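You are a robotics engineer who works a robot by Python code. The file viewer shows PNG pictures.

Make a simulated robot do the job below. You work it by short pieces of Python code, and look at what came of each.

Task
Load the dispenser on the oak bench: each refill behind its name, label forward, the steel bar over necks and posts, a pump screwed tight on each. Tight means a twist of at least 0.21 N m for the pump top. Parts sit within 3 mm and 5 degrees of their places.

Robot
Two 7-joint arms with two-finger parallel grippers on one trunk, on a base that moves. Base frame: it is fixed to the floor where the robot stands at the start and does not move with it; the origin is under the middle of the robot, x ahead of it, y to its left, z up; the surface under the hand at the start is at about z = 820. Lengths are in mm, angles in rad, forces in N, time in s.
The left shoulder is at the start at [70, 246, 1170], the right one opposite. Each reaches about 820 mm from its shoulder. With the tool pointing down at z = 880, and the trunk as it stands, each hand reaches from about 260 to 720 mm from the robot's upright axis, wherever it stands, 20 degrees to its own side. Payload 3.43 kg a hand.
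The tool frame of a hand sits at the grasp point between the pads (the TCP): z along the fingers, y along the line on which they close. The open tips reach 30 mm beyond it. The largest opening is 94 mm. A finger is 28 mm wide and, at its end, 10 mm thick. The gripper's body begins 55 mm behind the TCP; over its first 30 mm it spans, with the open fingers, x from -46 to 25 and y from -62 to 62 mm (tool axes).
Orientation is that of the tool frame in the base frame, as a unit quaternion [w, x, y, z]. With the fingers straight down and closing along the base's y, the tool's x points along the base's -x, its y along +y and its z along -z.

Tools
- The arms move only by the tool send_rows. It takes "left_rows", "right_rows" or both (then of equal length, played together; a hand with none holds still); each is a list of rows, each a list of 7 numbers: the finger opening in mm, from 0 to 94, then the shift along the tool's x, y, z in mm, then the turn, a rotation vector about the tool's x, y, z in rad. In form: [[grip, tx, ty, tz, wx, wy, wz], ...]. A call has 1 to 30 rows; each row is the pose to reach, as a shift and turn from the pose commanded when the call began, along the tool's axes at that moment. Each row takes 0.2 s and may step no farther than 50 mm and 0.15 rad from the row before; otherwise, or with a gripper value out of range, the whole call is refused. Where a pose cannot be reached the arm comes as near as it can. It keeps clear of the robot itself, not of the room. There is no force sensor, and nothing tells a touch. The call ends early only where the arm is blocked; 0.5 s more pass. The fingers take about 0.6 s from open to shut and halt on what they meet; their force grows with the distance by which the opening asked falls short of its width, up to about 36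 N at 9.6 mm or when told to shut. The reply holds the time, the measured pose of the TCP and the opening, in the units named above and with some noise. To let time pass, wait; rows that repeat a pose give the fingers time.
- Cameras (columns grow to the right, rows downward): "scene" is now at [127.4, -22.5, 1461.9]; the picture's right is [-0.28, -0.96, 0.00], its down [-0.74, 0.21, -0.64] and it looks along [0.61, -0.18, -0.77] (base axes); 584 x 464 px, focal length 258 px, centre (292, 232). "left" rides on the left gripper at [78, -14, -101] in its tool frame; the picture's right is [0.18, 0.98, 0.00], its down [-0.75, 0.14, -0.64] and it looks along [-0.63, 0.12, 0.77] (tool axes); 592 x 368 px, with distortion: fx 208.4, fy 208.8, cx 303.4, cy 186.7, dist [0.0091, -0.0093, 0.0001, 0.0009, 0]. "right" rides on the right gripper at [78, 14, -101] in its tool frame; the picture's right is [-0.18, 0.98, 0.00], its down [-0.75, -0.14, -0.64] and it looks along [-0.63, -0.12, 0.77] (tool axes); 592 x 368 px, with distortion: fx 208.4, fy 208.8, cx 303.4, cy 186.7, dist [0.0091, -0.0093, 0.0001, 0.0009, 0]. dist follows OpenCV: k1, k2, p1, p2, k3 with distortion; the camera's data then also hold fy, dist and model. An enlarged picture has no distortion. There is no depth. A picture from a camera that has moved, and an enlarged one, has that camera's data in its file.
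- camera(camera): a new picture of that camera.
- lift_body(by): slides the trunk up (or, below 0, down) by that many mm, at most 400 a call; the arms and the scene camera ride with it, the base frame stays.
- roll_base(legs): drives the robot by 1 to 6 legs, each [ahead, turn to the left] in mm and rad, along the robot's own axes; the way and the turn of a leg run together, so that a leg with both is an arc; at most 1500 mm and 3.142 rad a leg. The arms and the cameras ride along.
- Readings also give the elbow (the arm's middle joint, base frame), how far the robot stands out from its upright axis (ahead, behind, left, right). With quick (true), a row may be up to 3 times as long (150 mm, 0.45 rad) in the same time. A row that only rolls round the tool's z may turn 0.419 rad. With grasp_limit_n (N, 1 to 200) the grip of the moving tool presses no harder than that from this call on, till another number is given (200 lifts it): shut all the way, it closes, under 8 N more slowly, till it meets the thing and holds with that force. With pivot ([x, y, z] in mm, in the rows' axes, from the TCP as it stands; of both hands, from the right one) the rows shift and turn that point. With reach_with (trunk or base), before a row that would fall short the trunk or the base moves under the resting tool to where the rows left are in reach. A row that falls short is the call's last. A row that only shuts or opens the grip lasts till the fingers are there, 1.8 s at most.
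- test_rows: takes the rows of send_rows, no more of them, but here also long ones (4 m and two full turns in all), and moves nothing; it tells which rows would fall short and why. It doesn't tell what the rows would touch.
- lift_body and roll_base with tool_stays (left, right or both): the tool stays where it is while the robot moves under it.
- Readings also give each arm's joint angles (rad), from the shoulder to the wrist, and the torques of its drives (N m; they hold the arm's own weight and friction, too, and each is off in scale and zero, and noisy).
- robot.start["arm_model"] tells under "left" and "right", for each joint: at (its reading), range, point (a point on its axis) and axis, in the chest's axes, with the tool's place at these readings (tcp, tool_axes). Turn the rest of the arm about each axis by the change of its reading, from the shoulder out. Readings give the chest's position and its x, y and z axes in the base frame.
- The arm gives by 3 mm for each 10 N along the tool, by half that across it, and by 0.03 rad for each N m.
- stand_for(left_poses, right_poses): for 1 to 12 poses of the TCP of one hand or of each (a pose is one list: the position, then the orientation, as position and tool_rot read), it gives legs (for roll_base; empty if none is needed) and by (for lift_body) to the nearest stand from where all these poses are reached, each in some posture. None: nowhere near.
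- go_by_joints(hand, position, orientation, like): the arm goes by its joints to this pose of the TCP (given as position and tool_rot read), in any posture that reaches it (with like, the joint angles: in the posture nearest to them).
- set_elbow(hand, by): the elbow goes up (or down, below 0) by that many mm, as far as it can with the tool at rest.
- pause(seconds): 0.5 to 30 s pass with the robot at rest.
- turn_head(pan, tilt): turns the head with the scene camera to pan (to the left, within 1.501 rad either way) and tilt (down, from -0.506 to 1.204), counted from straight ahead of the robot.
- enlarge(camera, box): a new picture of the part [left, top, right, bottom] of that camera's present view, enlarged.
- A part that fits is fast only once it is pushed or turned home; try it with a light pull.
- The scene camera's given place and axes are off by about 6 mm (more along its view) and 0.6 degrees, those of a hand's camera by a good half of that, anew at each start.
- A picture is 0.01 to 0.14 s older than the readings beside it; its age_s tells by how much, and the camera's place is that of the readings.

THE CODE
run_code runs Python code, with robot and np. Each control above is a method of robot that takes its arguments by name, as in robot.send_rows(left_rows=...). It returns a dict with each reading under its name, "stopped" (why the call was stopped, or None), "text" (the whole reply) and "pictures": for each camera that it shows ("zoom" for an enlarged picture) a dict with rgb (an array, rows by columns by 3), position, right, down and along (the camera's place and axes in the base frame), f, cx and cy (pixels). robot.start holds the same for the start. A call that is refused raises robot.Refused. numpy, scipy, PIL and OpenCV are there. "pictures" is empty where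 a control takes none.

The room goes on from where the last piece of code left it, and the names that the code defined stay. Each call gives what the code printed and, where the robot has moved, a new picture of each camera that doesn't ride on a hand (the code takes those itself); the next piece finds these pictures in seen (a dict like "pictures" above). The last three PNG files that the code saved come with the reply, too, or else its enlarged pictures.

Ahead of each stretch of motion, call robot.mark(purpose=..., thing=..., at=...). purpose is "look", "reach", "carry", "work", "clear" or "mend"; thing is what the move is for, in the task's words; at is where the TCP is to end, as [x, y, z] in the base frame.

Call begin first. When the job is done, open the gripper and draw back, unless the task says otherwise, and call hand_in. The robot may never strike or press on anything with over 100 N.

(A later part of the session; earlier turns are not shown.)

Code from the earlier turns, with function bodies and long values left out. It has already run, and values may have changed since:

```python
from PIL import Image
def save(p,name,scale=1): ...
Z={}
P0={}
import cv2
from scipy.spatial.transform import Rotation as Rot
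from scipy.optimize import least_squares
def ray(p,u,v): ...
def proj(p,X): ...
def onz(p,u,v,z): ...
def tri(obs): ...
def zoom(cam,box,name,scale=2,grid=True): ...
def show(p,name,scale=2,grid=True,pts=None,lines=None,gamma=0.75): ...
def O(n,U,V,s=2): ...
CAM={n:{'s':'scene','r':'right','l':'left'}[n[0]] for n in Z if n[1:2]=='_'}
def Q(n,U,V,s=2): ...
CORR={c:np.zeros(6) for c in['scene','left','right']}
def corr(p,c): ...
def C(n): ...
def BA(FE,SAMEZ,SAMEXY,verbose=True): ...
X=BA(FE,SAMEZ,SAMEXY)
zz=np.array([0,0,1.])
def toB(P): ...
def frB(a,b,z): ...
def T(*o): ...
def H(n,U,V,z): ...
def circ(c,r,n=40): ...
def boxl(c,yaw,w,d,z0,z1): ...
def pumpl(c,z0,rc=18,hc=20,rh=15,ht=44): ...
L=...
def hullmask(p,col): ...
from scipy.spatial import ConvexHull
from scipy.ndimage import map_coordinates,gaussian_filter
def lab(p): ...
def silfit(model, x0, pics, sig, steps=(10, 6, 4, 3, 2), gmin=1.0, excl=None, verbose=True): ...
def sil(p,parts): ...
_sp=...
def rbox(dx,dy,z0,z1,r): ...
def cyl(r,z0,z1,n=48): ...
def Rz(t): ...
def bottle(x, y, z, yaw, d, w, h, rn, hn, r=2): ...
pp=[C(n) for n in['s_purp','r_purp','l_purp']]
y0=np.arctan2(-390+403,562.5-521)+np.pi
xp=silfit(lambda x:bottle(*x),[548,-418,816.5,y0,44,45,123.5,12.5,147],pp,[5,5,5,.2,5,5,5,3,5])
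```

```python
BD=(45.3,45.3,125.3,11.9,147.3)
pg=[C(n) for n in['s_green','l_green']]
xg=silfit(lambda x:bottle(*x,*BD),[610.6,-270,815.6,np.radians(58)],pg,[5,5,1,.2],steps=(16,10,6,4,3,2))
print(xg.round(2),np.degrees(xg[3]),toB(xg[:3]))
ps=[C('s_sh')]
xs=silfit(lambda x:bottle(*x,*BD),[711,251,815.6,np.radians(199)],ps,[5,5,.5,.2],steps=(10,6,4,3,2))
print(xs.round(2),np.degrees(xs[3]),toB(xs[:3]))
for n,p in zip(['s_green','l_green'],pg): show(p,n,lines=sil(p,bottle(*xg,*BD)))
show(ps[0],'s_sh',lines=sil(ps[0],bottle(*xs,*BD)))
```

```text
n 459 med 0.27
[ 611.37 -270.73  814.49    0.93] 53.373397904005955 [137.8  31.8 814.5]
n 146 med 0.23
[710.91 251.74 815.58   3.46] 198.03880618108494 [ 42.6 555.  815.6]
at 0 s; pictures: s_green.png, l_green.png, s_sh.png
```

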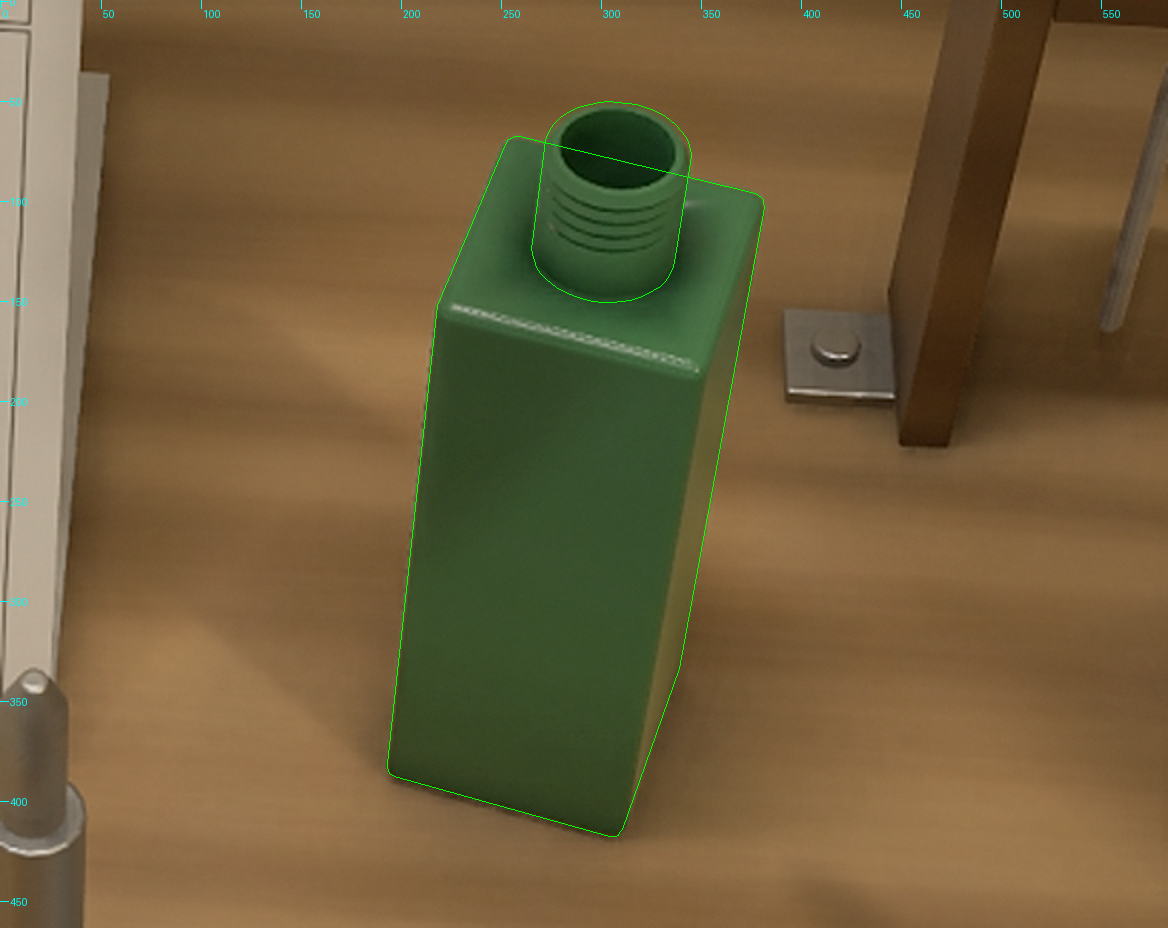

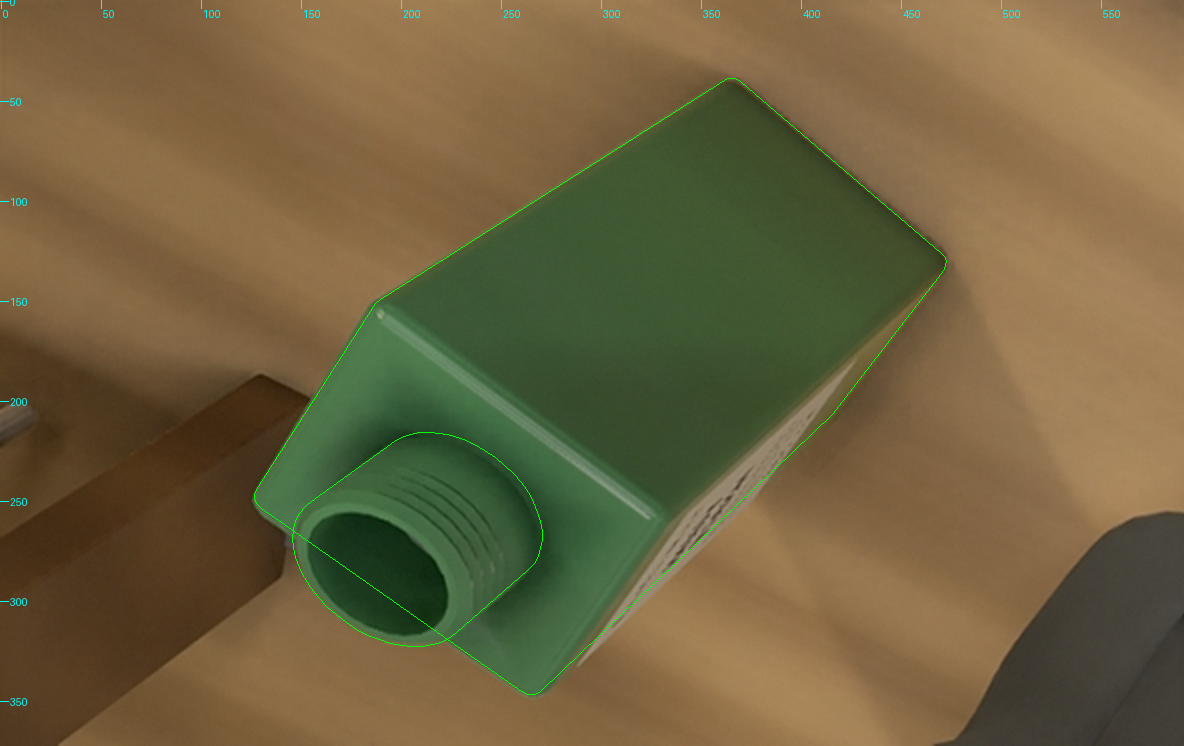

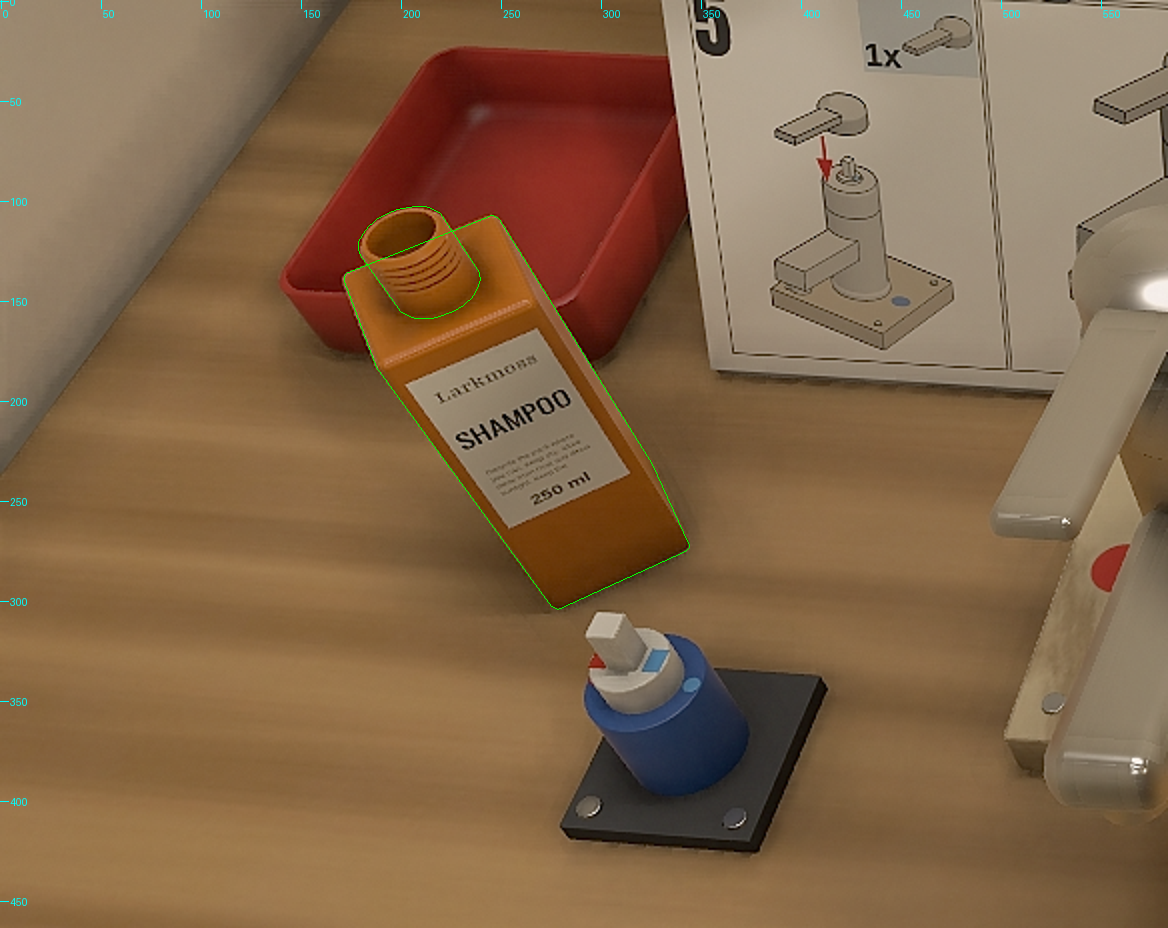

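```python
AM=robot.start['arm_model']
def fk(side,q,full=False):
    m=AM[side];R=np.eye(3);t=np.zeros(3);pts=[];axs=[]
    for i in range(7):
        ax=np.array(m['axis'][i]);ax=ax/np.linalg.norm(ax);p=np.array(m['point'][i])
        pts.append(R@p+t);axs.append(R@ax)
        Ri=Rot.from_rotvec(ax*(q[i]-m['at'][i])).as_matrix()
        t=t+R@(p-Ri@p);R=R@Ri
    P=R@np.array(m['tcp'])+t;Rt=R@np.array(m['tool_axes']).T
    return (P,Rt,np.array(pts),np.array(axs)) if full else (P,Rt)
def Rdown(psi): return Rz(psi)@np.diag([-1.,1,-1])
def quat(R): 
    x,y,z,w=Rot.from_matrix(R).as_quat();return [float(w),float(x),float(y),float(z)]
def Rq(q): return Rot.from_quat([q[1],q[2],q[3],q[0]]).as_matrix()
def pose(P,psi): return [float(v) for v in P]+quat(Rdown(psi))
d2r=np.pi/180
lp=[pose([711,252,935],108*d2r),pose([711,252,1160],108*d2r),pose([497,-185,940],68.9*d2r)]
rp=[pose([611,-271,935],-36.6*d2r),pose([548,-418,935],106.7*d2r),pose([662.6,-410.8,970],-21*d2r),pose([612,-542,970],-21*d2r),pose([612,-542,1150],-21*d2r),pose([424,-469,850],-21*d2r),pose([446,-316,940],69*d2r),pose([497,-185,990],69*d2r)]
r=robot.stand_for(left_poses=lp,right_poses=rp);print(r['text'])
for z in(150,250,350):
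    print(z,[H('s_low',U,V,z)[0][:2] for U,V in[(606,730),(438,787),(365,925),(745,817)]])
print('legs',[H('s_low',U,V,0)[1] for U,V in[(165,547),(835,611),(868,668),(945,680)]])
print('tap top',T(('s_low',312,88),('l_tap',338,395)))
print('tap lever',T(('s_sh',1035,520),('l_tap',503,222)))
print('tap spout',T(('s_sh',1105,765),('l_tap',485,108)))
```

```text
legs: [[0.0, 0.321], [237.2, 0.0], [0.0, -0.583]]
by: 0.0
150 [array([ 249.5, -103.6]), array([251.1, 107.1]), array([152.1, 208.5]), array([ 123.6, -233.8])]
250 [array([240.4, -97.3]), array([241.9,  97.3]), array([150.5, 191. ]), array([ 124.1, -217.7])]
350 [array([231.4, -91.1]), array([232.6,  87.5]), array([148.8, 173.5]), array([ 124.6, -201.5])]
legs [array([-67. , 749.5,   0. ]), array([ -67.4, -276. ,    0. ]), array([-137.3, -314.7,    0. ]), array([-142.8, -420.9,    0. ])]
tap top (array([612.4,  36.3, 983.4]), array([ 28.2, 318.6, 983.4]), [1.0, 1.0])
tap lever (array([ 519.4,   72.8, 1002. ]), array([ -71.7,  319.1, 1002. ]), [0.2, 0.2])
tap spout (array([502.5,  77.9, 918. ]), array([-89.3, 317.8, 918. ]), [0.0, 0.0])
at 0 s; pictures: scene
```

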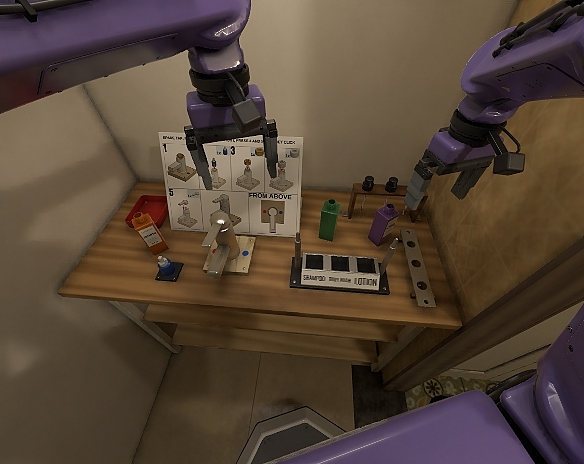

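```python
def ik(side,P,R,q0,chest=None,w=0.0,qref=None,iters=60):
    cp,cR=chest
    Pl=cR.T@(np.array(P)-cp);Rl=cR.T@R
    rng=np.array(AM[side]['range']);q=np.array(q0,float)
    for it in range(iters):
        p,r,pts,axs=fk(side,q,True)
        e=np.r_[(Pl-p)/200,Rot.from_matrix(Rl@r.T).as_rotvec()]
        J=np.r_[np.cross(axs,p-pts).T/200,axs.T]
        # keep away from limits
        m=np.minimum(q-rng[:,0],rng[:,1]-q);g=np.where(q-rng[:,0]<rng[:,1]-q,1,-1)*np.clip(0.35-m,0,None)
        Ji=J.T@np.linalg.inv(J@J.T+1e-4*np.eye(6))
        dq=Ji@e+(np.eye(7)-Ji@J)@(g*0.3)*(it<iters-10)
        n=np.abs(dq).max()
        if n>.3:dq*=.3/n
        q=np.clip(q+dq,rng[:,0]+.02,rng[:,1]-.02)
        if n<1e-4:break
    p,r=fk(side,q)
    return q,np.linalg.norm(Pl-p),np.linalg.norm(Rot.from_matrix(Rl@r.T).as_rotvec())
def simpath(side,q,wps,chest,P,psi):
    for name,P1,psi1 in wps:
        P1=np.array(P1,float);psi1=psi1*d2r
        n=int(max(np.linalg.norm(P1-P)/40,abs(psi1-psi)/.15,1))+1;worst=0
        for s in np.linspace(0,1,n+1)[1:]:
            q,e,er=ik(side,P+(P1-P)*s,Rdown(psi+(psi1-psi)*s),q,chest,iters=20);worst=max(worst,e,er*200)
        P,psi=P1,psi1
        pts=fk(side,q,True)[2]@chest[1].T+chest[0]
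        print('%-10s'%name,q.round(2),'err %.1f'%worst,'elbowB',toB(pts[3]).round(0),'reach',np.linalg.norm(pts[5]-pts[1]).round(0))
    return q
ql=np.array(AM['left']['at']);qr=np.array(AM['right']['at'])
for dx,th in[(100,0),(100,-.1)]:
    ch=(np.array([dx,0,1170.]),Rz(th));print('stand',dx,th)
    for sgn in(1,-1):
        pl=ch[1]@fk('left',ql)[0]+ch[0]
        ps_=108 if sgn>0 else -72
        simpath('left',ql,[('above',[711,252,1060],ps_),('grasp',[711,252,935],ps_),('lift',[680,230,1150],ps_),('over',[497,-185,1120],ps_-39),('place',[497,-185,945],ps_-39)],ch,pl,th)
    pr=ch[1]@fk('right',qr)[0]+ch[0]
    simpath('right',qr,[('green',[611,-271,1060],-36.6),('grasp',[611,-271,935],-36.6),('over',[471,-251,1100],68.9),('place',[471,-251,945],68.9),('purple',[548,-418,1060],106.7),('grasp',[548,-418,935],106.7),('over',[446,-316,1100],68.9),('place',[446,-316,945],68.9),('bar',[424,-469,1000],-21),('bar',[424,-469,850],-21),('barover',[471,-251,1050],69),('pump3',[612,-542,970],-21),('pump3up',[612,-542,1110],-21),('pump1',[662,-411,970],-21)],ch,pr,th)
```

```text
stand 100 0
above      [ 2.37  0.06  0.07  1.21  0.29 -1.37  2.32] err 0.0 elbowB [-258.  451. 1356.] reach 547.0
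grasp      [ 2.15  0.05  0.05  1.24  0.2  -1.07  2.21] err 0.0 elbowB [-225.  461. 1305.] reach 543.0
lift       [ 2.57  0.04  0.1   1.27  0.37 -1.56  2.43] err 0.0 elbowB [-295.  428. 1398.] reach 538.0
over       [ 2.44 -0.38  1.05  1.13  0.04 -1.61  2.83] err 4.9 elbowB [-246.  297. 1358.] reach 559.0
place      [ 2.03 -0.38  1.02  1.24 -0.5  -1.3   2.91] err 10.1 elbowB [-189.  319. 1270.] reach 542.0
above      [ 2.12  0.54  0.87  1.21 -0.48 -1.68 -0.29] err 0.0 elbowB [-291.  559. 1290.] reach 547.0
grasp      [ 1.92  0.54  0.83  1.24 -0.68 -1.4  -0.37] err 0.0 elbowB [-273.  567. 1240.] reach 543.0
lift       [ 2.31  0.53  0.88  1.27 -0.31 -1.87 -0.15] err 0.0 elbowB [-313.  547. 1332.] reach 538.0
over       [ 2.19 -0.3   1.34  1.13 -0.3  -1.79 -0.05] err 0.0 elbowB [-211.  331. 1319.] reach 559.0
place      [ 1.72 -0.28  1.32  1.24 -0.85 -1.6   0.02] err 0.0 elbowB [-171.  351. 1204.] reach 542.0
green      [ 2.68 -0.15 -0.18  1.74  0.57 -1.14  0.71] err 0.0 elbowB [-152.  -14. 1414.] reach 449.0
grasp      [ 2.42 -0.06 -0.11  1.76  0.39 -0.78  0.65] err 0.0 elbowB [ -89.  -15. 1368.] reach 444.0
over       [ 2.87  1.05  0.57  2.25 -0.49 -1.74  0.2 ] err 35.6 elbowB [-134. -307. 1316.] reach 324.0
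place      [ 2.38  1.14  0.59  2.33 -1.08 -1.43  0.23] err 0.0 elbowB [ -87. -303. 1252.] reach 303.0
purple     [ 2.6   1.36  0.67  1.86 -0.71 -1.99 -0.79] err 0.0 elbowB [-126. -343. 1226.] reach 423.0
grasp      [ 2.34  1.37  0.6   1.88 -1.03 -1.58 -0.96] err 0.0 elbowB [-116. -340. 1204.] reach 418.0
over       [ 2.64  1.5   0.9   2.31 -0.42 -2.29  0.46] err 0.0 elbowB [-145. -359. 1199.] reach 309.0
place      [ 2.37  1.6   0.65  2.39 -1.1  -1.82  0.17] err 0.0 elbowB [-156. -366. 1161.] reach 287.0
bar        [ 2.19  1.98  1.14  2.2  -0.83 -2.31  1.47] err 0.0 elbowB [-246. -386. 1107.] reach 339.0
bar        [ 2.32  2.1   0.63  2.11 -1.41 -1.86  1.15] err 0.0 elbowB [-263. -374. 1064.] reach 362.0
barover    [ 2.52  1.21  0.81  2.31 -0.69 -1.8   0.32] err 0.0 elbowB [-106. -318. 1257.] reach 309.0
pump3      [ 2.25  1.17  0.6   1.31 -0.77 -1.58  0.81] err 0.0 elbowB [ -81. -305. 1232.] reach 532.0
pump3up    [ 2.49  1.09  0.62  1.21 -0.53 -1.97  0.95] err 0.0 elbowB [ -90. -296. 1274.] reach 548.0
pump1      [ 2.15  0.9   0.66  1.38 -0.7  -1.47  1.04] err 0.0 elbowB [ -42. -243. 1256.] reach 519.0
stand 100 -0.1
above      [ 2.47  0.18  0.01  1.36  0.2  -1.3   2.32] err 0.0 elbowB [-254.  459. 1374.] reach 523.0
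grasp      [ 2.24  0.18  0.01  1.38  0.1  -1.    2.22] err 0.0 elbowB [-215.  471. 1323.] reach 519.0
lift       [ 2.67  0.14  0.04  1.41  0.29 -1.51  2.44] err 0.0 elbowB [-294.  436. 1412.] reach 515.0
over       [ 2.53 -0.32  0.94  1.27  0.11 -1.52  2.78] err 0.0 elbowB [-243.  292. 1379.] reach 539.0
place      [ 2.19 -0.37  0.87  1.37 -0.33 -1.13  2.82] err 0.0 elbowB [-184.  294. 1305.] reach 522.0
above      [ 2.22  0.71  0.79  1.36 -0.52 -1.67 -0.25] err 0.0 elbowB [-290.  576. 1295.] reach 523.0
grasp      [ 2.    0.72  0.76  1.38 -0.74 -1.37 -0.33] err 0.0 elbowB [-269.  583. 1247.] reach 519.0
lift       [ 2.41  0.69  0.79  1.41 -0.34 -1.86 -0.11] err 0.0 elbowB [-312.  563. 1334.] reach 515.0
over       [ 2.25 -0.18  1.25  1.27 -0.27 -1.71 -0.05] err 0.0 elbowB [-198.  340. 1338.] reach 539.0
place      [ 1.85 -0.18  1.2   1.37 -0.78 -1.46  0.02] err 0.0 elbowB [-151.  353. 1236.] reach 521.0
green      [ 2.62 -0.13 -0.03  1.63  0.48 -1.18  0.81] err 0.0 elbowB [-152.  -38. 1405.] reach 473.0
grasp      [ 2.37 -0.07  0.02  1.65  0.27 -0.84  0.78] err 0.0 elbowB [ -95.  -40. 1357.] reach 469.0
over       [ 2.76  0.86  0.65  2.17 -0.46 -1.6   0.06] err 0.0 elbowB [-155. -292. 1350.] reach 347.0
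place      [ 2.37  0.86  0.6   2.24 -1.   -1.23  0.1 ] err 0.0 elbowB [ -96. -278. 1297.] reach 328.0
purple     [ 2.49  1.11  0.68  1.77 -0.67 -1.78 -0.94] err 0.0 elbowB [-134. -332. 1272.] reach 443.0
grasp      [ 2.22  1.12  0.65  1.79 -0.95 -1.43 -1.05] err 0.0 elbowB [-114. -328. 1238.] reach 438.0
over       [ 2.67  1.26  0.79  2.23 -0.5  -2.    0.22] err 0.0 elbowB [-167. -360. 1259.] reach 330.0
place      [ 2.31  1.3   0.68  2.31 -1.09 -1.58  0.08] err 0.0 elbowB [-148. -360. 1217.] reach 310.0
bar        [ 2.44  1.81  0.85  2.14 -0.86 -2.23  1.46] err 0.0 elbowB [-242. -399. 1122.] reach 354.0
bar        [ 2.48  1.83  0.38  2.05 -1.38 -1.69  1.16] err 0.0 elbowB [-245. -396. 1104.] reach 377.0
barover    [ 2.51  0.97  0.79  2.22 -0.67 -1.6   0.17] err 0.0 elbowB [-125. -306. 1304.] reach 333.0
pump3      [ 2.16  0.9   0.53  1.2  -0.59 -1.46  0.69] err 0.0 elbowB [ -80. -283. 1256.] reach 550.0
pump3up    [ 2.38  0.84  0.54  1.09 -0.38 -1.83  0.81] err 0.0 elbowB [ -96. -274. 1301.] reach 565.0
pump1      [ 2.11  0.65  0.59  1.25 -0.53 -1.39  0.92] err 0.0 elbowB [ -50. -218. 1272.] reach 541.0
at 0 s; pictures: none, as the robot has not moved
```

```python
r=robot.test_rows(right_rows=[[94,-100,100,100,0,0,0],[94,-50,130,200,0,0,-1.0]]);print(r['text']);print([k for k in r])
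for z in(200,300,400,500,600): print(z,[H('s_low',U,V,z)[1][:2] for U,V in[(48,430),(918,506),(145,515),(848,580)]])
Z['s_full']=P0['scene'];CAM['s_full']='scene';Z['r_full']=P0['right'];CAM['r_full']='right';Z['l_full']=P0['left'];CAM['l_full']='left'
print('sign bottom',H('s_full',343,462,816),H('s_full',598,476,816))
print('sign TR',T(('s_full',607,274),('r_full',940,603)))
for z in(1050,1100,1150):print(H('s_full',317,264,z)[1],H('s_full',607,274,z)[1])
```

```text
every row is in reach
['stopped', 'text', 'every row is in reach', 'pictures']
200 [array([ 28.2, 890.7]), array([  27.8, -353.2]), array([-75. , 702.5]), array([ -74.7, -246.7])]
300 [array([ -5.8, 827.4]), array([  -6.2, -318. ]), array([-100.8,  654.1]), array([-100.6, -220. ])]
400 [array([-39.7, 764.2]), array([ -40.1, -282.9]), array([-126.6,  605.7]), array([-126.4, -193.2])]
500 [array([-73.7, 700.9]), array([ -74. , -247.7]), array([-152.4,  557.3]), array([-152.2, -166.5])]
600 [array([-107.7,  637.6]), array([-108. , -212.5]), array([-178.2,  508.9]), array([-178. , -139.8])]
sign bottom (array([774.9, 218.5, 816. ]), array([114.2, 547.1, 816. ])) (array([ 626.4, -178.4,  816. ]), array([118.6, 123.3, 816. ]))
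sign TR (array([ 676.1, -201.5, 1132.5]), array([ 173.3,  119.6, 1132.5]), [3.3, 3.3])
[ 322.2  583.7 1050. ] [ 324.7  126.7 1050. ]
[ 234.7  524.1 1100. ] [ 236.9  122.4 1100. ]
[ 147.3  464.6 1150. ] [ 149.2  118.1 1150. ]
at 0 s; pictures: scene
```

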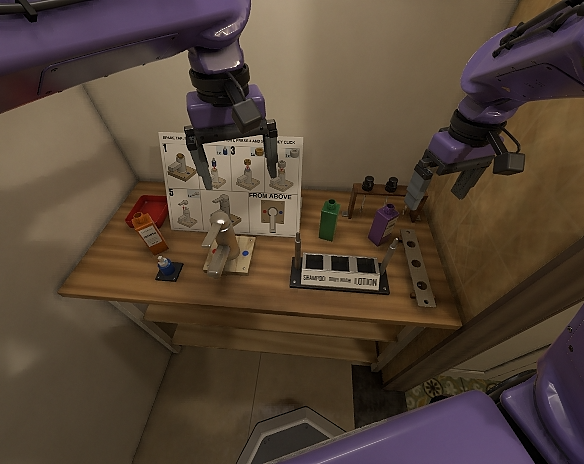

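```python
zoom('right',[135,110,490,290],'r_fing');zoom('left',[120,105,480,270],'l_fing');zoom('scene',[395,135,510,220],'s_fing')
CAM.update(r_fing='right',l_fing='left',s_fing='scene')
```

```text
at 0 s; pictures: r_fing.png, l_fing.png, s_fing.png
```

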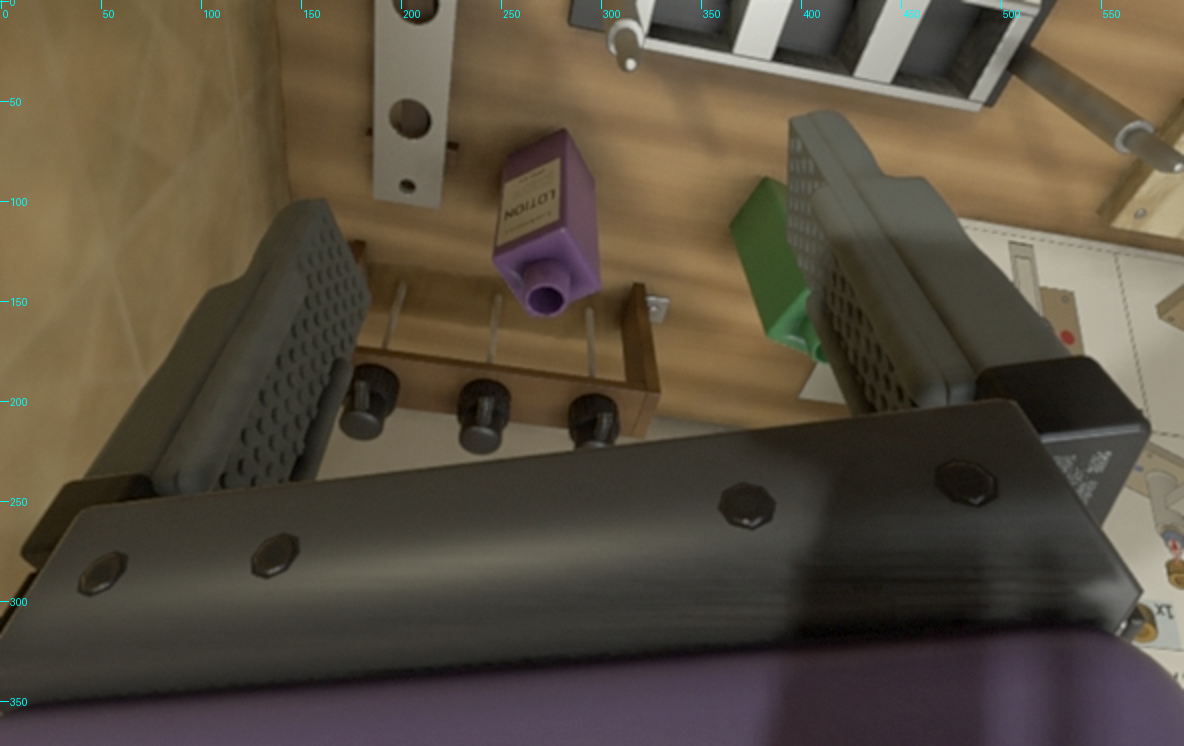

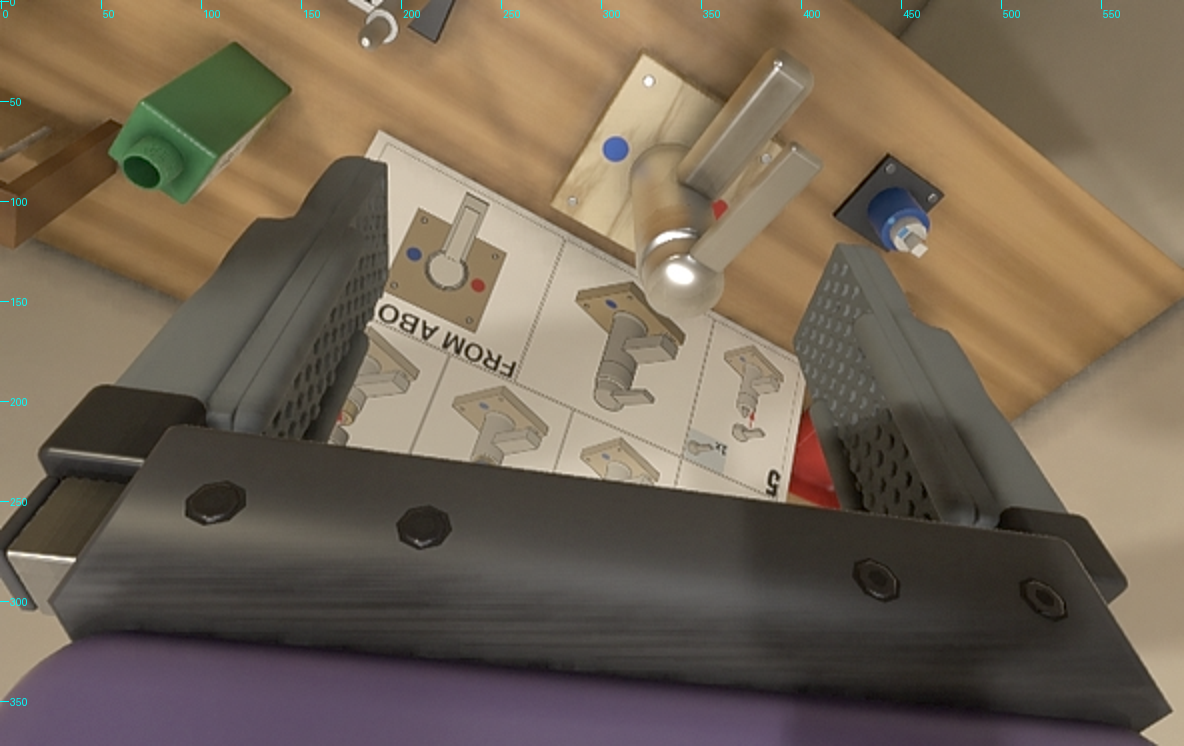

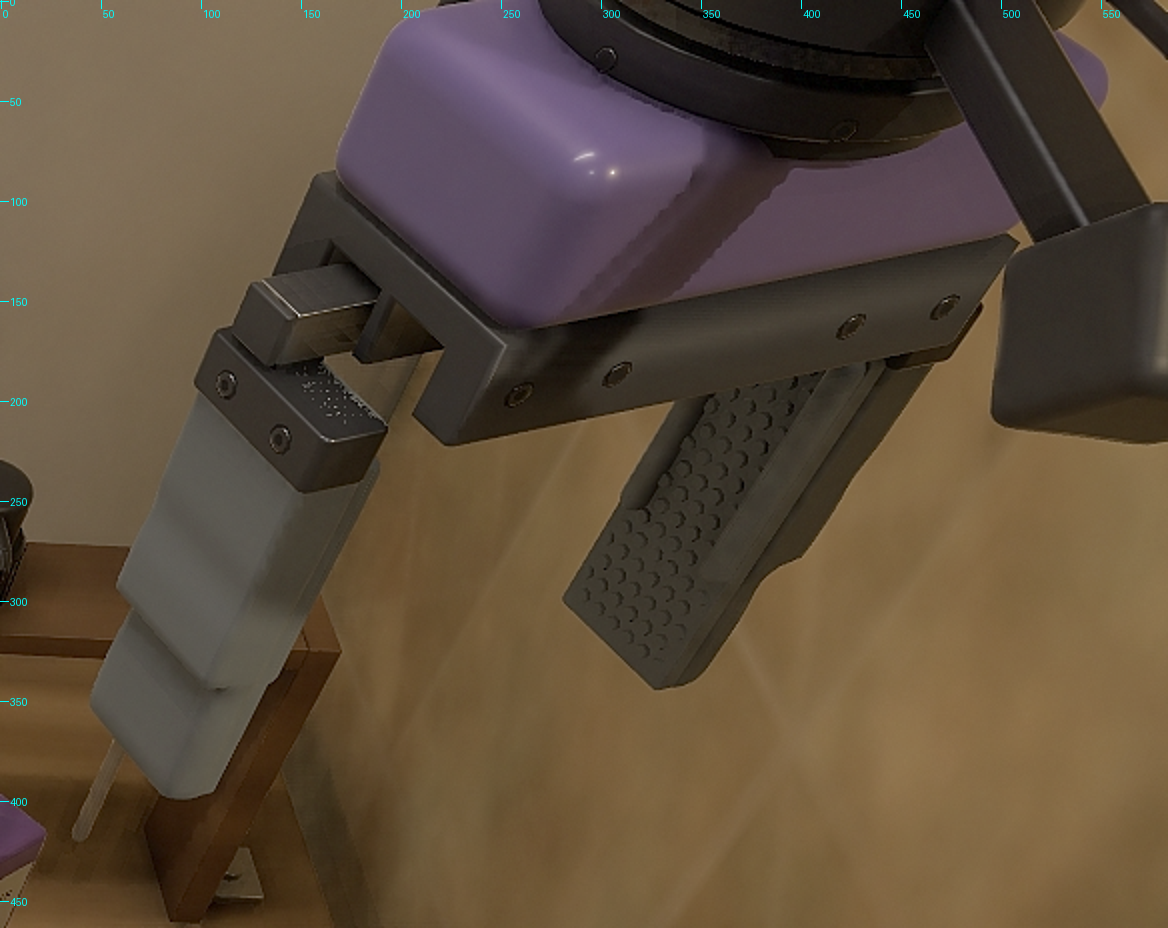

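```python
def toolcam(side,p,Pt,Rt):
    q=dict(p);q['position']=Rt.T@(np.array(p['position'])-Pt)
    for k in('right','down','along'): q[k]=Rt.T@np.array(p[k])
    return q
rr=robot.camera(camera='right');rl=robot.camera(camera='left')
NOM={}
for side,r in(('right',rr),('left',rl)):
    q=toolcam(side,r['pictures'][side],np.array(r[side+'_position']),Rq(r[side+'_tool_rot']));NOM[side]={k:q[k] for k in('position','right','down','along')}
    print(side,r[side+'_position'],r[side+'_tool_rot'],{k:np.round(v,4) for k,v in NOM[side].items()})
def TC(n,c=None):
    s=CAM[n];q=dict(Z[n]);q.update(NOM[s]);return corr(q,CORR[s] if c is None else c)
def onplane(p,U,V,ax,val,s=2):
    o,d=ray(p,U/s-.5,V/s-.5);return (o+d*(val-o[ax])/d[ax]).round(1)
for c in(np.zeros(6),None):
    print('right',[onplane(TC('r_fing',c),U,V,2,30) for U,V in[(325,199),(372,297),(790,118),(787,238)]])
    print('left',[onplane(TC('l_fing',c),U,V,2,30) for U,V in[(387,163),(388,284),(838,243),(793,341)]])
    print(' screws r',[onplane(TC('r_fing',c),U,V,0,25) for U,V in[(102,573),(275,554),(747,505),(966,482)]])
    print(' screws l',[onplane(TC('l_fing',c),U,V,0,25) for U,V in[(215,502),(424,527),(876,579),(1044,598)]])
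Pt=np.array(rr['right_position']);Rt=Rq(rr['right_tool_rot'])
for o in[[('s_fing',655,688),('r_fing',325,199)],[('s_fing',563,599),('r_fing',372,297)],[('s_fing',517,394),('r_fing',966,482)],[('s_fing',617,373),('r_fing',747,505)],[('s_fing',851,326),('r_fing',275,554)],[('s_fing',945,307),('r_fing',102,573)],[('s_fing',803,556),('r_fing',210,288)],[('s_fing',215,688),('r_fing',923,179)],[('s_fing',331,441),('r_fing',1148,425)]]:
    P,_,e=T(*o);print((Rt.T@(P-Pt)).round(1),e)
```

```text
Traceback (most recent call last):
  File "code17", line 9, in <module>
    q=toolcam(side,r['pictures'][side],np.array(r[side+'_position']),Rq(r[side+'_tool_rot']));NOM[side]={k:q[k] for k in('position','right','down','along')}
                                                ~^^^^^^^^^^^^^^^^^^
KeyError: 'right_position'
at 0 s; pictures: none, as the robot has not moved
```

```python
print(rr['text'],list(rr))
S0=robot.start
NOM={}
for side,r in(('right',rr),('left',rl)):
    q=toolcam(side,r['pictures'][side],np.array(S0[side+'_position']),Rq(S0[side+'_tool_rot']));NOM[side]={k:q[k] for k in('position','right','down','along')}
    print(side,r['pictures'][side]['position'],{k:np.round(v,4) for k,v in NOM[side].items()})
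for n in Z:
    if CAM.get(n) in('left','right'): print(n,Z[n]['position'],Z[n]['along'])
def TC(n,c=None):
    s=CAM[n];q=dict(Z[n]);q.update(NOM[s]);return corr(q,CORR[s] if c is None else c)
def onplane(p,U,V,ax,val,s=2):
    o,d=ray(p,U/s-.5,V/s-.5);return (o+d*(val-o[ax])/d[ax]).round(1)
for c in(np.zeros(6),None):
    print('right',[onplane(TC('r_fing',c),U,V,2,30) for U,V in[(325,199),(372,297),(790,118),(787,238)]])
    print('left',[onplane(TC('l_fing',c),U,V,2,30) for U,V in[(387,163),(388,284),(838,243),(793,341)]])
    print(' screws r',[onplane(TC('r_fing',c),U,V,0,25) for U,V in[(102,573),(275,554),(747,505),(966,482)]])
    print(' screws l',[onplane(TC('l_fing',c),U,V,0,25) for U,V in[(215,502),(424,527),(876,579),(1044,598)]])
Pt=np.array(S0['right_position']);Rt=Rq(S0['right_tool_rot'])
for o in[[('s_fing',655,688),('r_fing',325,199)],[('s_fing',563,599),('r_fing',372,297)],[('s_fing',517,394),('r_fing',966,482)],[('s_fing',617,373),('r_fing',747,505)],[('s_fing',851,326),('r_fing',275,554)],[('s_fing',945,307),('r_fing',102,573)],[('s_fing',803,556),('r_fing',210,288)],[('s_fing',215,688),('r_fing',923,179)],[('s_fing',331,441),('r_fing',1148,425)]]:
    P,_,e=T(*o);print((Rt.T@(P-Pt)).round(1),e)
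```

```text
taken ['stopped', 'text', 'taken', 'pictures']
right [ 334.2 -367.7 1251.1] {'position': array([ 76.9712,  14.454 , -99.7   ]), 'right': array([-1.875e-01,  9.822e-01,  1.000e-04]), 'down': array([-0.7531, -0.1437, -0.642 ]), 'along': array([-0.6306, -0.1204,  0.7667])}
left [ 409.6  -46.2 1323.8] {'position': array([  77.5984,  -13.1984, -100.882 ]), 'right': array([0.1849, 0.9827, 0.002 ]), 'down': array([-0.7536,  0.143 , -0.6415]), 'along': array([-0.6307,  0.1172,  0.7671])}
r_disp [ 334.2 -367.7 1251.1] [ 0.6308 -0.1191 -0.7667]
l_disp [ 409.6  -46.2 1323.8] [ 0.6322  0.1187 -0.7656]
r_bot [ 334.2 -367.7 1251.1] [ 0.6308 -0.1191 -0.7667]
l_bot [ 409.6  -46.2 1323.8] [ 0.6322  0.1187 -0.7656]
l_green [ 409.6  -46.2 1323.8] [ 0.6322  0.1187 -0.7656]
r_bar [ 334.2 -367.7 1251.1] [ 0.6308 -0.1191 -0.7667]
l_tap [ 409.6  -46.2 1323.8] [ 0.6322  0.1187 -0.7656]
r_pump [ 334.2 -367.7 1251.1] [ 0.6308 -0.1191 -0.7667]
l_pump [ 409.6  -46.2 1323.8] [ 0.6322  0.1187 -0.7656]
r_purp [ 334.2 -367.7 1251.1] [ 0.6308 -0.1191 -0.7667]
l_purp [ 409.6  -46.2 1323.8] [ 0.6322  0.1187 -0.7656]
r_full [ 334.2 -367.7 1251.1] [ 0.6308 -0.1191 -0.7667]
l_full [ 409.6  -46.2 1323.8] [ 0.6322  0.1187 -0.7656]
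r_fing [ 334.2 -367.7 1251.1] [ 0.6308 -0.1191 -0.7667]
l_fing [ 409.6  -46.2 1323.8] [ 0.6322  0.1187 -0.7656]
right [array([ 14.9, -48.4,  30. ]), array([-11.5, -48.1,  30. ]), array([14.7, 47.2, 30. ]), array([-13.1,  47.1,  30. ])]
left [array([ 14.9, -45.8,  30. ]), array([-14., -46.,  30.]), array([14.7, 49.2, 30. ]), array([-12.3,  49.2,  30. ])]
 screws r [array([ 25. , -41.1, -63.1]), array([ 25. , -23.1, -63.1]), array([ 25. ,  20.6, -63.6]), array([ 25. ,  38.4, -63.7])]
 screws l [array([ 25. , -38. , -62.4]), array([ 25. , -20. , -62.5]), array([ 25. ,  23.5, -62.5]), array([ 25. ,  41.5, -62.5])]
right [array([ 16.1, -47.9,  30. ]), array([ -9.9, -47.5,  30. ]), array([16. , 46.3, 30. ]), array([-11.3,  46.2,  30. ])]
left [array([ 15.8, -47.1,  30. ]), array([-13.2, -47.3,  30. ]), array([15.7, 48.8, 30. ]), array([-11.4,  48.7,  30. ])]
 screws r [array([ 25. , -41.5, -60.9]), array([ 25. , -23.4, -60.9]), array([ 25. ,  20.6, -61.1]), array([ 25. ,  38.5, -61.2])]
 screws l [array([ 25. , -39.2, -63.1]), array([ 25. , -20.9, -63.2]), array([ 25. ,  23.5, -63. ]), array([ 25. ,  41.9, -62.9])]
[ 14.6 -49.4  33. ] [0.0, 0.0]
[-11.6 -48.6  32.4] [0.0, 0.0]
[ 25.2  38.5 -61.4] [0.0, 0.0]
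[ 25.5  20.5 -61.5] [0.1, 0.1]
[ 25.7 -22.8 -61.5] [0.1, 0.1]
[ 25.9 -40.5 -61.6] [0.1, 0.1]
[ 16.6 -61.5   1.9] [0.1, 0.1]
[16.  59.9  2. ] [0.5, 0.5]
[ 16.7  61.  -51.2] [0.0, 0.0]
at 0 s; pictures: none, as the robot has not moved
```

```python
for dx,dy,th in[(147,62,-.15),(140,50,-.18)]:
    ch=(np.array([dx,dy,1170.]),Rz(th));print('stand',dx,dy,th,'axisB',toB([dx,dy,0]),'shoulders',toB(ch[1]@[70,246,0]+ch[0]),toB(ch[1]@[70,-246,0]+ch[0]))
    pl=ch[1]@fk('left',ql)[0]+ch[0];ps_=-72
    simpath('left',ql,[('above',[711,252,1060],ps_),('grasp',[711,252,935],ps_),('lift',[680,230,1150],ps_),('over',[497,-185,1120],ps_-39),('place',[497,-185,945],ps_-39)],ch,pl,th)
    pr=ch[1]@fk('right',qr)[0]+ch[0]
    simpath('right',qr,[('green',[611,-271,1060],-36.6),('grasp',[611,-271,935],-36.6),('over',[471,-251,1100],68.9),('place',[471,-251,945],68.9),('purple',[548,-418,1060],106.7),('grasp',[548,-418,935],106.7),('over',[446,-316,1100],68.9),('place',[446,-316,945],68.9),('bar',[424,-469,1000],-21),('bar',[424,-469,850],-21),('barover',[471,-251,1050],69),('pump3',[612,-542,970],-21),('pump3up',[612,-542,1110],-21),('pump1',[662,-411,970],-21)],ch,pr,th)
```

```text
stand 147 62 -0.15 axisB [-415.2  175.     0. ] shoulders [-400.1  430.3 1170. ] [-293.6  -50.  1170. ]
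above      [ 2.37  0.77  0.73  1.66 -0.56 -1.59 -0.05] err 0.0 elbowB [-273.  650. 1313.] reach 467.0
grasp      [ 2.13  0.76  0.7   1.68 -0.82 -1.29 -0.1 ] err 0.0 elbowB [-244.  656. 1268.] reach 462.0
lift       [ 2.55  0.72  0.76  1.67 -0.34 -1.79  0.07] err 0.0 elbowB [-296.  634. 1350.] reach 464.0
over       [ 2.22 -0.32  1.33  1.15 -0.27 -1.76  0.1 ] err 0.0 elbowB [-164.  363. 1326.] reach 556.0
place      [ 1.74 -0.3   1.31  1.26 -0.85 -1.59  0.2 ] err 0.0 elbowB [-116.  377. 1206.] reach 540.0
green      [ 2.69 -0.15 -0.14  1.75  0.54 -1.13  0.6 ] err 0.0 elbowB [-154.   19. 1416.] reach 446.0
grasp      [ 2.43 -0.06 -0.08  1.78  0.36 -0.77  0.54] err 0.0 elbowB [ -91.   10. 1370.] reach 441.0
over       [ 2.84  1.14  0.63  2.27 -0.49 -1.84  0.11] err 39.2 elbowB [-176. -287. 1292.] reach 321.0
place      [ 2.36  1.22  0.62  2.34 -1.09 -1.5   0.08] err 0.0 elbowB [-140. -289. 1235.] reach 300.0
purple     [ 2.48  1.29  0.75  1.78 -0.71 -1.94 -0.98] err 0.0 elbowB [-157. -299. 1236.] reach 440.0
grasp      [ 2.22  1.3   0.7   1.8  -1.01 -1.55 -1.14] err 0.0 elbowB [-146. -297. 1211.] reach 435.0
over       [ 2.64  1.52  0.9   2.28 -0.42 -2.32  0.28] err 0.0 elbowB [-198. -324. 1194.] reach 318.0
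place      [ 2.4   1.63  0.63  2.36 -1.1  -1.84 -0.02] err 0.0 elbowB [-213. -329. 1155.] reach 296.0
bar        [ 2.27  1.89  1.05  2.08 -0.86 -2.27  1.26] err 0.0 elbowB [-272. -335. 1116.] reach 370.0
bar        [ 2.34  1.94  0.58  1.99 -1.37 -1.74  0.95] err 0.0 elbowB [-279. -330. 1090.] reach 392.0
barover    [ 2.51  1.27  0.84  2.32 -0.69 -1.86  0.18] err 0.0 elbowB [-158. -297. 1244.] reach 306.0
pump3      [ 2.1   1.02  0.68  1.15 -0.68 -1.56  0.62] err 0.0 elbowB [ -90. -248. 1234.] reach 557.0
pump3up    [ 2.32  0.95  0.69  1.04 -0.47 -1.94  0.76] err 0.0 elbowB [ -99. -237. 1279.] reach 572.0
pump1      [ 2.09  0.83  0.71  1.32 -0.67 -1.47  0.9 ] err 0.0 elbowB [ -62. -204. 1255.] reach 530.0
stand 140 50 -0.18 axisB [-417.4  161.3    0. ] shoulders [-394.7  416.  1170. ] [-302.6  -67.3 1170. ]
above      [ 2.4   0.83  0.7   1.66 -0.58 -1.62 -0.06] err 0.0 elbowB [-276.  643. 1308.] reach 466.0
grasp      [ 2.15  0.83  0.67  1.68 -0.84 -1.31 -0.12] err 0.0 elbowB [-248.  649. 1265.] reach 461.0
lift       [ 2.58  0.78  0.72  1.68 -0.35 -1.82  0.07] err 0.0 elbowB [-298.  628. 1345.] reach 462.0
over       [ 2.26 -0.24  1.28  1.24 -0.26 -1.71  0.08] err 0.0 elbowB [-163.  363. 1338.] reach 543.0
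place      [ 1.81 -0.23  1.25  1.34 -0.81 -1.51  0.17] err 0.0 elbowB [-112.  374. 1225.] reach 526.0
green      [ 2.67 -0.13 -0.06  1.7   0.49 -1.15  0.68] err 0.0 elbowB [-155.   -2. 1412.] reach 458.0
grasp      [ 2.41 -0.06 -0.01  1.72  0.29 -0.8   0.64] err 0.0 elbowB [ -94.   -9. 1365.] reach 453.0
over       [ 2.82  0.98  0.61  2.22 -0.48 -1.68  0.01] err 0.0 elbowB [-183. -279. 1330.] reach 332.0
place      [ 2.37  1.04  0.6   2.3  -1.05 -1.35  0.04] err 0.0 elbowB [-130. -280. 1269.] reach 312.0
purple     [ 2.47  1.16  0.72  1.75 -0.68 -1.83 -1.02] err 0.0 elbowB [-156. -302. 1260.] reach 446.0
grasp      [ 2.2   1.17  0.69  1.78 -0.97 -1.47 -1.14] err 0.0 elbowB [-138. -300. 1228.] reach 441.0
over       [ 2.66  1.39  0.84  2.25 -0.48 -2.15  0.18] err 0.0 elbowB [-199. -333. 1227.] reach 325.0
place      [ 2.33  1.45  0.68  2.33 -1.1  -1.69 -0.03] err 0.0 elbowB [-196. -337. 1190.] reach 304.0
bar        [ 2.36  1.81  0.94  2.07 -0.87 -2.21  1.28] err 0.0 elbowB [-268. -353. 1126.] reach 371.0
bar        [ 2.36  1.79  0.49  1.99 -1.35 -1.63  0.98] err 0.0 elbowB [-266. -351. 1116.] reach 392.0
barover    [ 2.49  1.13  0.83  2.28 -0.69 -1.74  0.14] err 0.0 elbowB [-155. -297. 1271.] reach 318.0
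pump3      [ 2.08  0.92  0.65  1.12 -0.62 -1.52  0.61] err 0.0 elbowB [ -88. -251. 1242.] reach 560.0
pump3up    [ 2.29  0.86  0.66  1.01 -0.42 -1.9   0.74] err 0.0 elbowB [ -99. -239. 1287.] reach 575.0
pump1      [ 2.08  0.72  0.68  1.27 -0.61 -1.44  0.88] err 0.0 elbowB [ -61. -201. 1262.] reach 538.0
at 0 s; pictures: none, as the robot has not moved
```

```python
for dx,dy,th,hz in[(140,70,-.16,1245),(130,85,-.2,1245)]:
    ch=(np.array([dx,dy,hz*1.]),Rz(th));print('stand',dx,dy,th,'axisB',toB([dx,dy,0]),'shoulders',toB(ch[1]@[70,246,0]+ch[0]),toB(ch[1]@[70,-246,0]+ch[0]))
    pl=ch[1]@fk('left',ql)[0]+ch[0];ps_=-72
    simpath('left',ql,[('above',[711,252,1060],ps_),('grasp',[711,252,935],ps_),('lift',[680,230,1150],ps_),('over',[497,-185,1120],ps_-39),('place',[497,-185,945],ps_-39)],ch,pl,th)
    pr=ch[1]@fk('right',qr)[0]+ch[0]
    simpath('right',qr,[('green',[611,-271,1060],-36.6),('grasp',[611,-271,935],-36.6),('over',[471,-251,1100],68.9),('place',[471,-251,945],68.9),('purple',[548,-418,1060],106.7),('grasp',[548,-418,935],106.7),('over',[446,-316,1100],68.9),('place',[446,-316,945],68.9),('bar',[424,-469,1000],-21),('bar',[424,-469,850],-21),('barover',[471,-251,1050],69),('pump3',[612,-542,970],-21),('pump3up',[612,-542,1110],-21),('pump1',[662,-411,970],-21)],ch,pr,th)
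```

```text
stand 140 70 -0.16 axisB [-424.6  179.9    0. ] shoulders [-407.   435.1 1245. ] [-305.2  -46.3 1245. ]
above      [ 2.24  0.73  0.67  1.66 -0.69 -1.38 -0.1 ] err 0.0 elbowB [-256.  652. 1368.] reach 465.0
grasp      [ 1.97  0.68  0.65  1.59 -0.91 -1.1  -0.16] err 0.0 elbowB [-219.  646. 1315.] reach 481.0
lift       [ 2.46  0.72  0.7   1.75 -0.51 -1.57  0.02] err 0.0 elbowB [-285.  643. 1408.] reach 448.0
over       [ 2.05 -0.33  1.29  1.19 -0.48 -1.64  0.1 ] err 0.0 elbowB [-149.  367. 1361.] reach 551.0
place      [ 1.49 -0.33  1.31  1.14 -1.07 -1.58  0.17] err 0.0 elbowB [-125.  372. 1216.] reach 558.0
green      [ 2.52 -0.12 -0.13  1.74  0.49 -0.94  0.52] err 0.0 elbowB [-123.   24. 1461.] reach 450.0
grasp      [ 2.21 -0.06 -0.09  1.66  0.36 -0.65  0.47] err 0.0 elbowB [ -64.   19. 1394.] reach 465.0
over       [ 2.95  0.41  0.06  2.3  -0.35 -0.94 -0.67] err 17.4 elbowB [-203. -141. 1501.] reach 311.0
place      [ 2.47  0.27  0.03  2.24 -0.72 -0.37 -0.62] err 0.0 elbowB [ -98.  -80. 1446.] reach 328.0
purple     [ 2.67  0.82  0.07  1.76 -0.59 -1.2  -1.47] err 0.0 elbowB [-147. -228. 1408.] reach 445.0
grasp      [ 2.29  0.83  0.15  1.69 -0.78 -0.9  -1.52] err 0.0 elbowB [ -97. -218. 1354.] reach 461.0
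over       [ 2.95  0.23 -0.24  2.32 -0.09 -0.84 -1.16] err 40.0 elbowB [-210. -100. 1515.] reach 307.0
place      [ 2.51  0.23 -0.21  2.25 -0.18 -0.27 -1.36] err 0.0 elbowB [-105.  -78. 1454.] reach 325.0
bar        [ 2.56  0.26 -0.63  2.01  0.45 -0.62 -0.55] err 0.0 elbowB [-120. -100. 1463.] reach 386.0
bar        [ 2.14  0.51 -0.4   1.81  0.42 -0.31 -0.68] err 0.0 elbowB [ -56. -149. 1355.] reach 433.0
barover    [ 2.85  0.07 -0.04  2.31  0.06 -0.62 -1.18] err 0.0 elbowB [-191.  -43. 1513.] reach 309.0
pump3      [ 1.97  0.34 -0.43  1.01  0.64 -1.14 -0.15] err 0.0 elbowB [ -30. -100. 1324.] reach 575.0
pump3up    [ 2.24  0.3  -0.51  1.04  0.64 -1.42 -0.02] err 0.0 elbowB [ -61.  -96. 1395.] reach 571.0
pump1      [ 2.04  0.07 -0.36  1.2   0.66 -1.04  0.01] err 0.0 elbowB [ -35.  -20. 1349.] reach 549.0
stand 130 85 -0.2 axisB [-439.3  190.3    0. ] shoulders [-411.5  444.6 1245. ] [-329.1  -40.5 1245. ]
above      [ 2.25  0.74  0.66  1.65 -0.69 -1.38 -0.08] err 0.0 elbowB [-255.  657. 1368.] reach 467.0
grasp      [ 1.97  0.69  0.64  1.58 -0.9  -1.1  -0.14] err 0.0 elbowB [-218.  650. 1315.] reach 483.0
lift       [ 2.46  0.73  0.68  1.73 -0.51 -1.57  0.04] err 0.0 elbowB [-283.  648. 1408.] reach 450.0
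over       [ 2.03 -0.33  1.27  1.12 -0.47 -1.66  0.1 ] err 0.0 elbowB [-154.  366. 1354.] reach 560.0
place      [ 1.48 -0.33  1.31  1.07 -1.06 -1.58  0.14] err 0.0 elbowB [-132.  369. 1214.] reach 567.0
green      [ 2.46 -0.11 -0.11  1.63  0.47 -0.99  0.55] err 0.0 elbowB [-132.   22. 1450.] reach 472.0
grasp      [ 2.16 -0.06 -0.07  1.56  0.35 -0.71  0.5 ] err 0.0 elbowB [ -79.   17. 1382.] reach 487.0
over       [ 2.92  0.43  0.11  2.21 -0.36 -0.97 -0.68] err 0.0 elbowB [-224. -142. 1497.] reach 334.0
place      [ 2.44  0.32  0.08  2.16 -0.73 -0.46 -0.63] err 0.0 elbowB [-116.  -93. 1436.] reach 349.0
purple     [ 2.54  0.8   0.19  1.65 -0.56 -1.25 -1.5 ] err 0.0 elbowB [-156. -219. 1397.] reach 469.0
grasp      [ 2.19  0.79  0.25  1.57 -0.72 -0.95 -1.57] err 0.0 elbowB [-111. -207. 1343.] reach 484.0
over       [ 2.95  0.46 -0.13  2.22 -0.35 -0.97 -0.9 ] err 27.8 elbowB [-230. -156. 1493.] reach 333.0
place      [ 2.5   0.38 -0.12  2.16 -0.59 -0.41 -0.97] err 0.0 elbowB [-129. -119. 1441.] reach 348.0
bar        [ 2.61  0.41 -0.5   1.91  0.07 -0.66 -0.22] err 0.0 elbowB [-155. -141. 1456.] reach 409.0
bar        [ 2.13  0.58 -0.3   1.71  0.   -0.37 -0.3 ] err 0.0 elbowB [ -88. -168. 1348.] reach 455.0
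barover    [ 2.79  0.3   0.06  2.23 -0.34 -0.74 -0.82] err 0.0 elbowB [-193. -104. 1495.] reach 331.0
pump3      [ 1.88  0.47 -0.12  0.79  0.32 -1.25  0.04] err 0.0 elbowB [ -57. -130. 1296.] reach 599.0
pump3up    [ 2.17  0.45 -0.18  0.82  0.35 -1.53  0.17] err 0.0 elbowB [ -80. -130. 1366.] reach 596.0
pump1      [ 1.99  0.22 -0.1   1.03  0.3  -1.11  0.22] err 0.0 elbowB [ -52.  -60. 1332.] reach 572.0
at 0 s; pictures: none, as the robot has not moved
```

```python
robot.mark(purpose='reach',thing='shampoo refill',at=[711,252,930])
r=robot.roll_base(legs=[[0,0.41],[158,0],[0,-0.565]])
print(r['text'])
LAST=r
```

```text
time_s: 4.6
left_position: [619.9, -49.0, 1223.4]
left_tool_rot: [0.001, 0.083, 0.997, 0.0]
left_grip_width: 93.8
left_joint angles: [2.583, -0.105, 0.803, 1.147, 0.257, -1.843, 1.353]
left_joint torques: [14.29, 8.13, 2.05, -7.57, 0.1, 0.18, 0.06]
left_elbow: [414.9, 213.3, 1400.5]
right_position: [486.7, -382.0, 1150.5]
right_tool_rot: [0.0, 0.082, 0.997, 0.0]
right_grip_width: 94.0
right_joint angles: [2.962, -0.194, -0.525, 1.932, 0.67, -1.372, -0.225]
right_joint torques: [9.27, -1.87, -2.56, -5.39, 0.16, 0.19, -0.06]
right_elbow: [256.3, -163.8, 1447.2]
trunk travel left (down, up): [-750.0, 90.0]
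robot x, y, heading: [144.7, 63.3, -0.164]
stands out: [539.0, 272.0, 309.0, 444.0]
chest position: [145.5, 61.8, 1171.4]
chest axes: [[0.9863, -0.1652, 0.0001], [0.1652, 0.9863, 0.0004], [-0.0002, -0.0004, 1.0]]
head pan, tilt: [-0.283, 0.876]
at 5 s; pictures: scene
```

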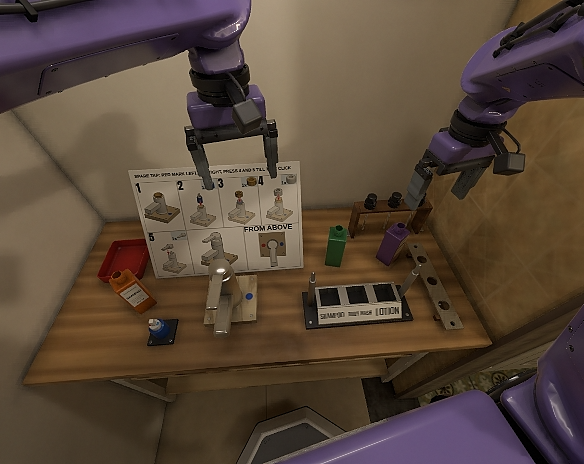

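```python
def zoomat(cam,pts,name,margin=8,plot=None,lines=None,doshow=True):
    p=robot.camera(camera=cam)['pictures'][cam]
    q=proj(corr(p,CORR[cam]),pts);Hh,Ww=p['rgb'].shape[:2]
    box=[max(0,q[:,0].min()-margin),max(0,q[:,1].min()-margin),min(Ww,q[:,0].max()+margin),min(Hh,q[:,1].max()+margin)]
    Z[name]=robot.enlarge(camera=cam,box=[int(round(b)) for b in box])['pictures']['zoom'];CAM[name]=cam
    if doshow: show(C(name),name,pts=plot,lines=lines)
DK=[k for k in X if k[0]=='p' or k[:2] in('sh','ti','sc')]
DP=np.array([X[k] for k in DK])
zoomat('scene',DP,'s2_disp',plot=DP)
zoomat('right',DP,'r2_disp',plot=DP)
SP=np.concatenate(bottle(*xs,*BD))
zoomat('scene',np.r_[SP,[X['cs1'],X['cs2'],X['ts1']]],'s2_sh',plot=[X['cs1'],X['cs2'],X['ts1']],doshow=False)
show(C('s2_sh'),'s2_sh',pts=[X['cs1'],X['cs2'],X['ts1']],lines=sil(C('s2_sh'),bottle(*xs,*BD)))
```

```text
at 5 s; pictures: s2_disp.png, r2_disp.png, s2_sh.png
```

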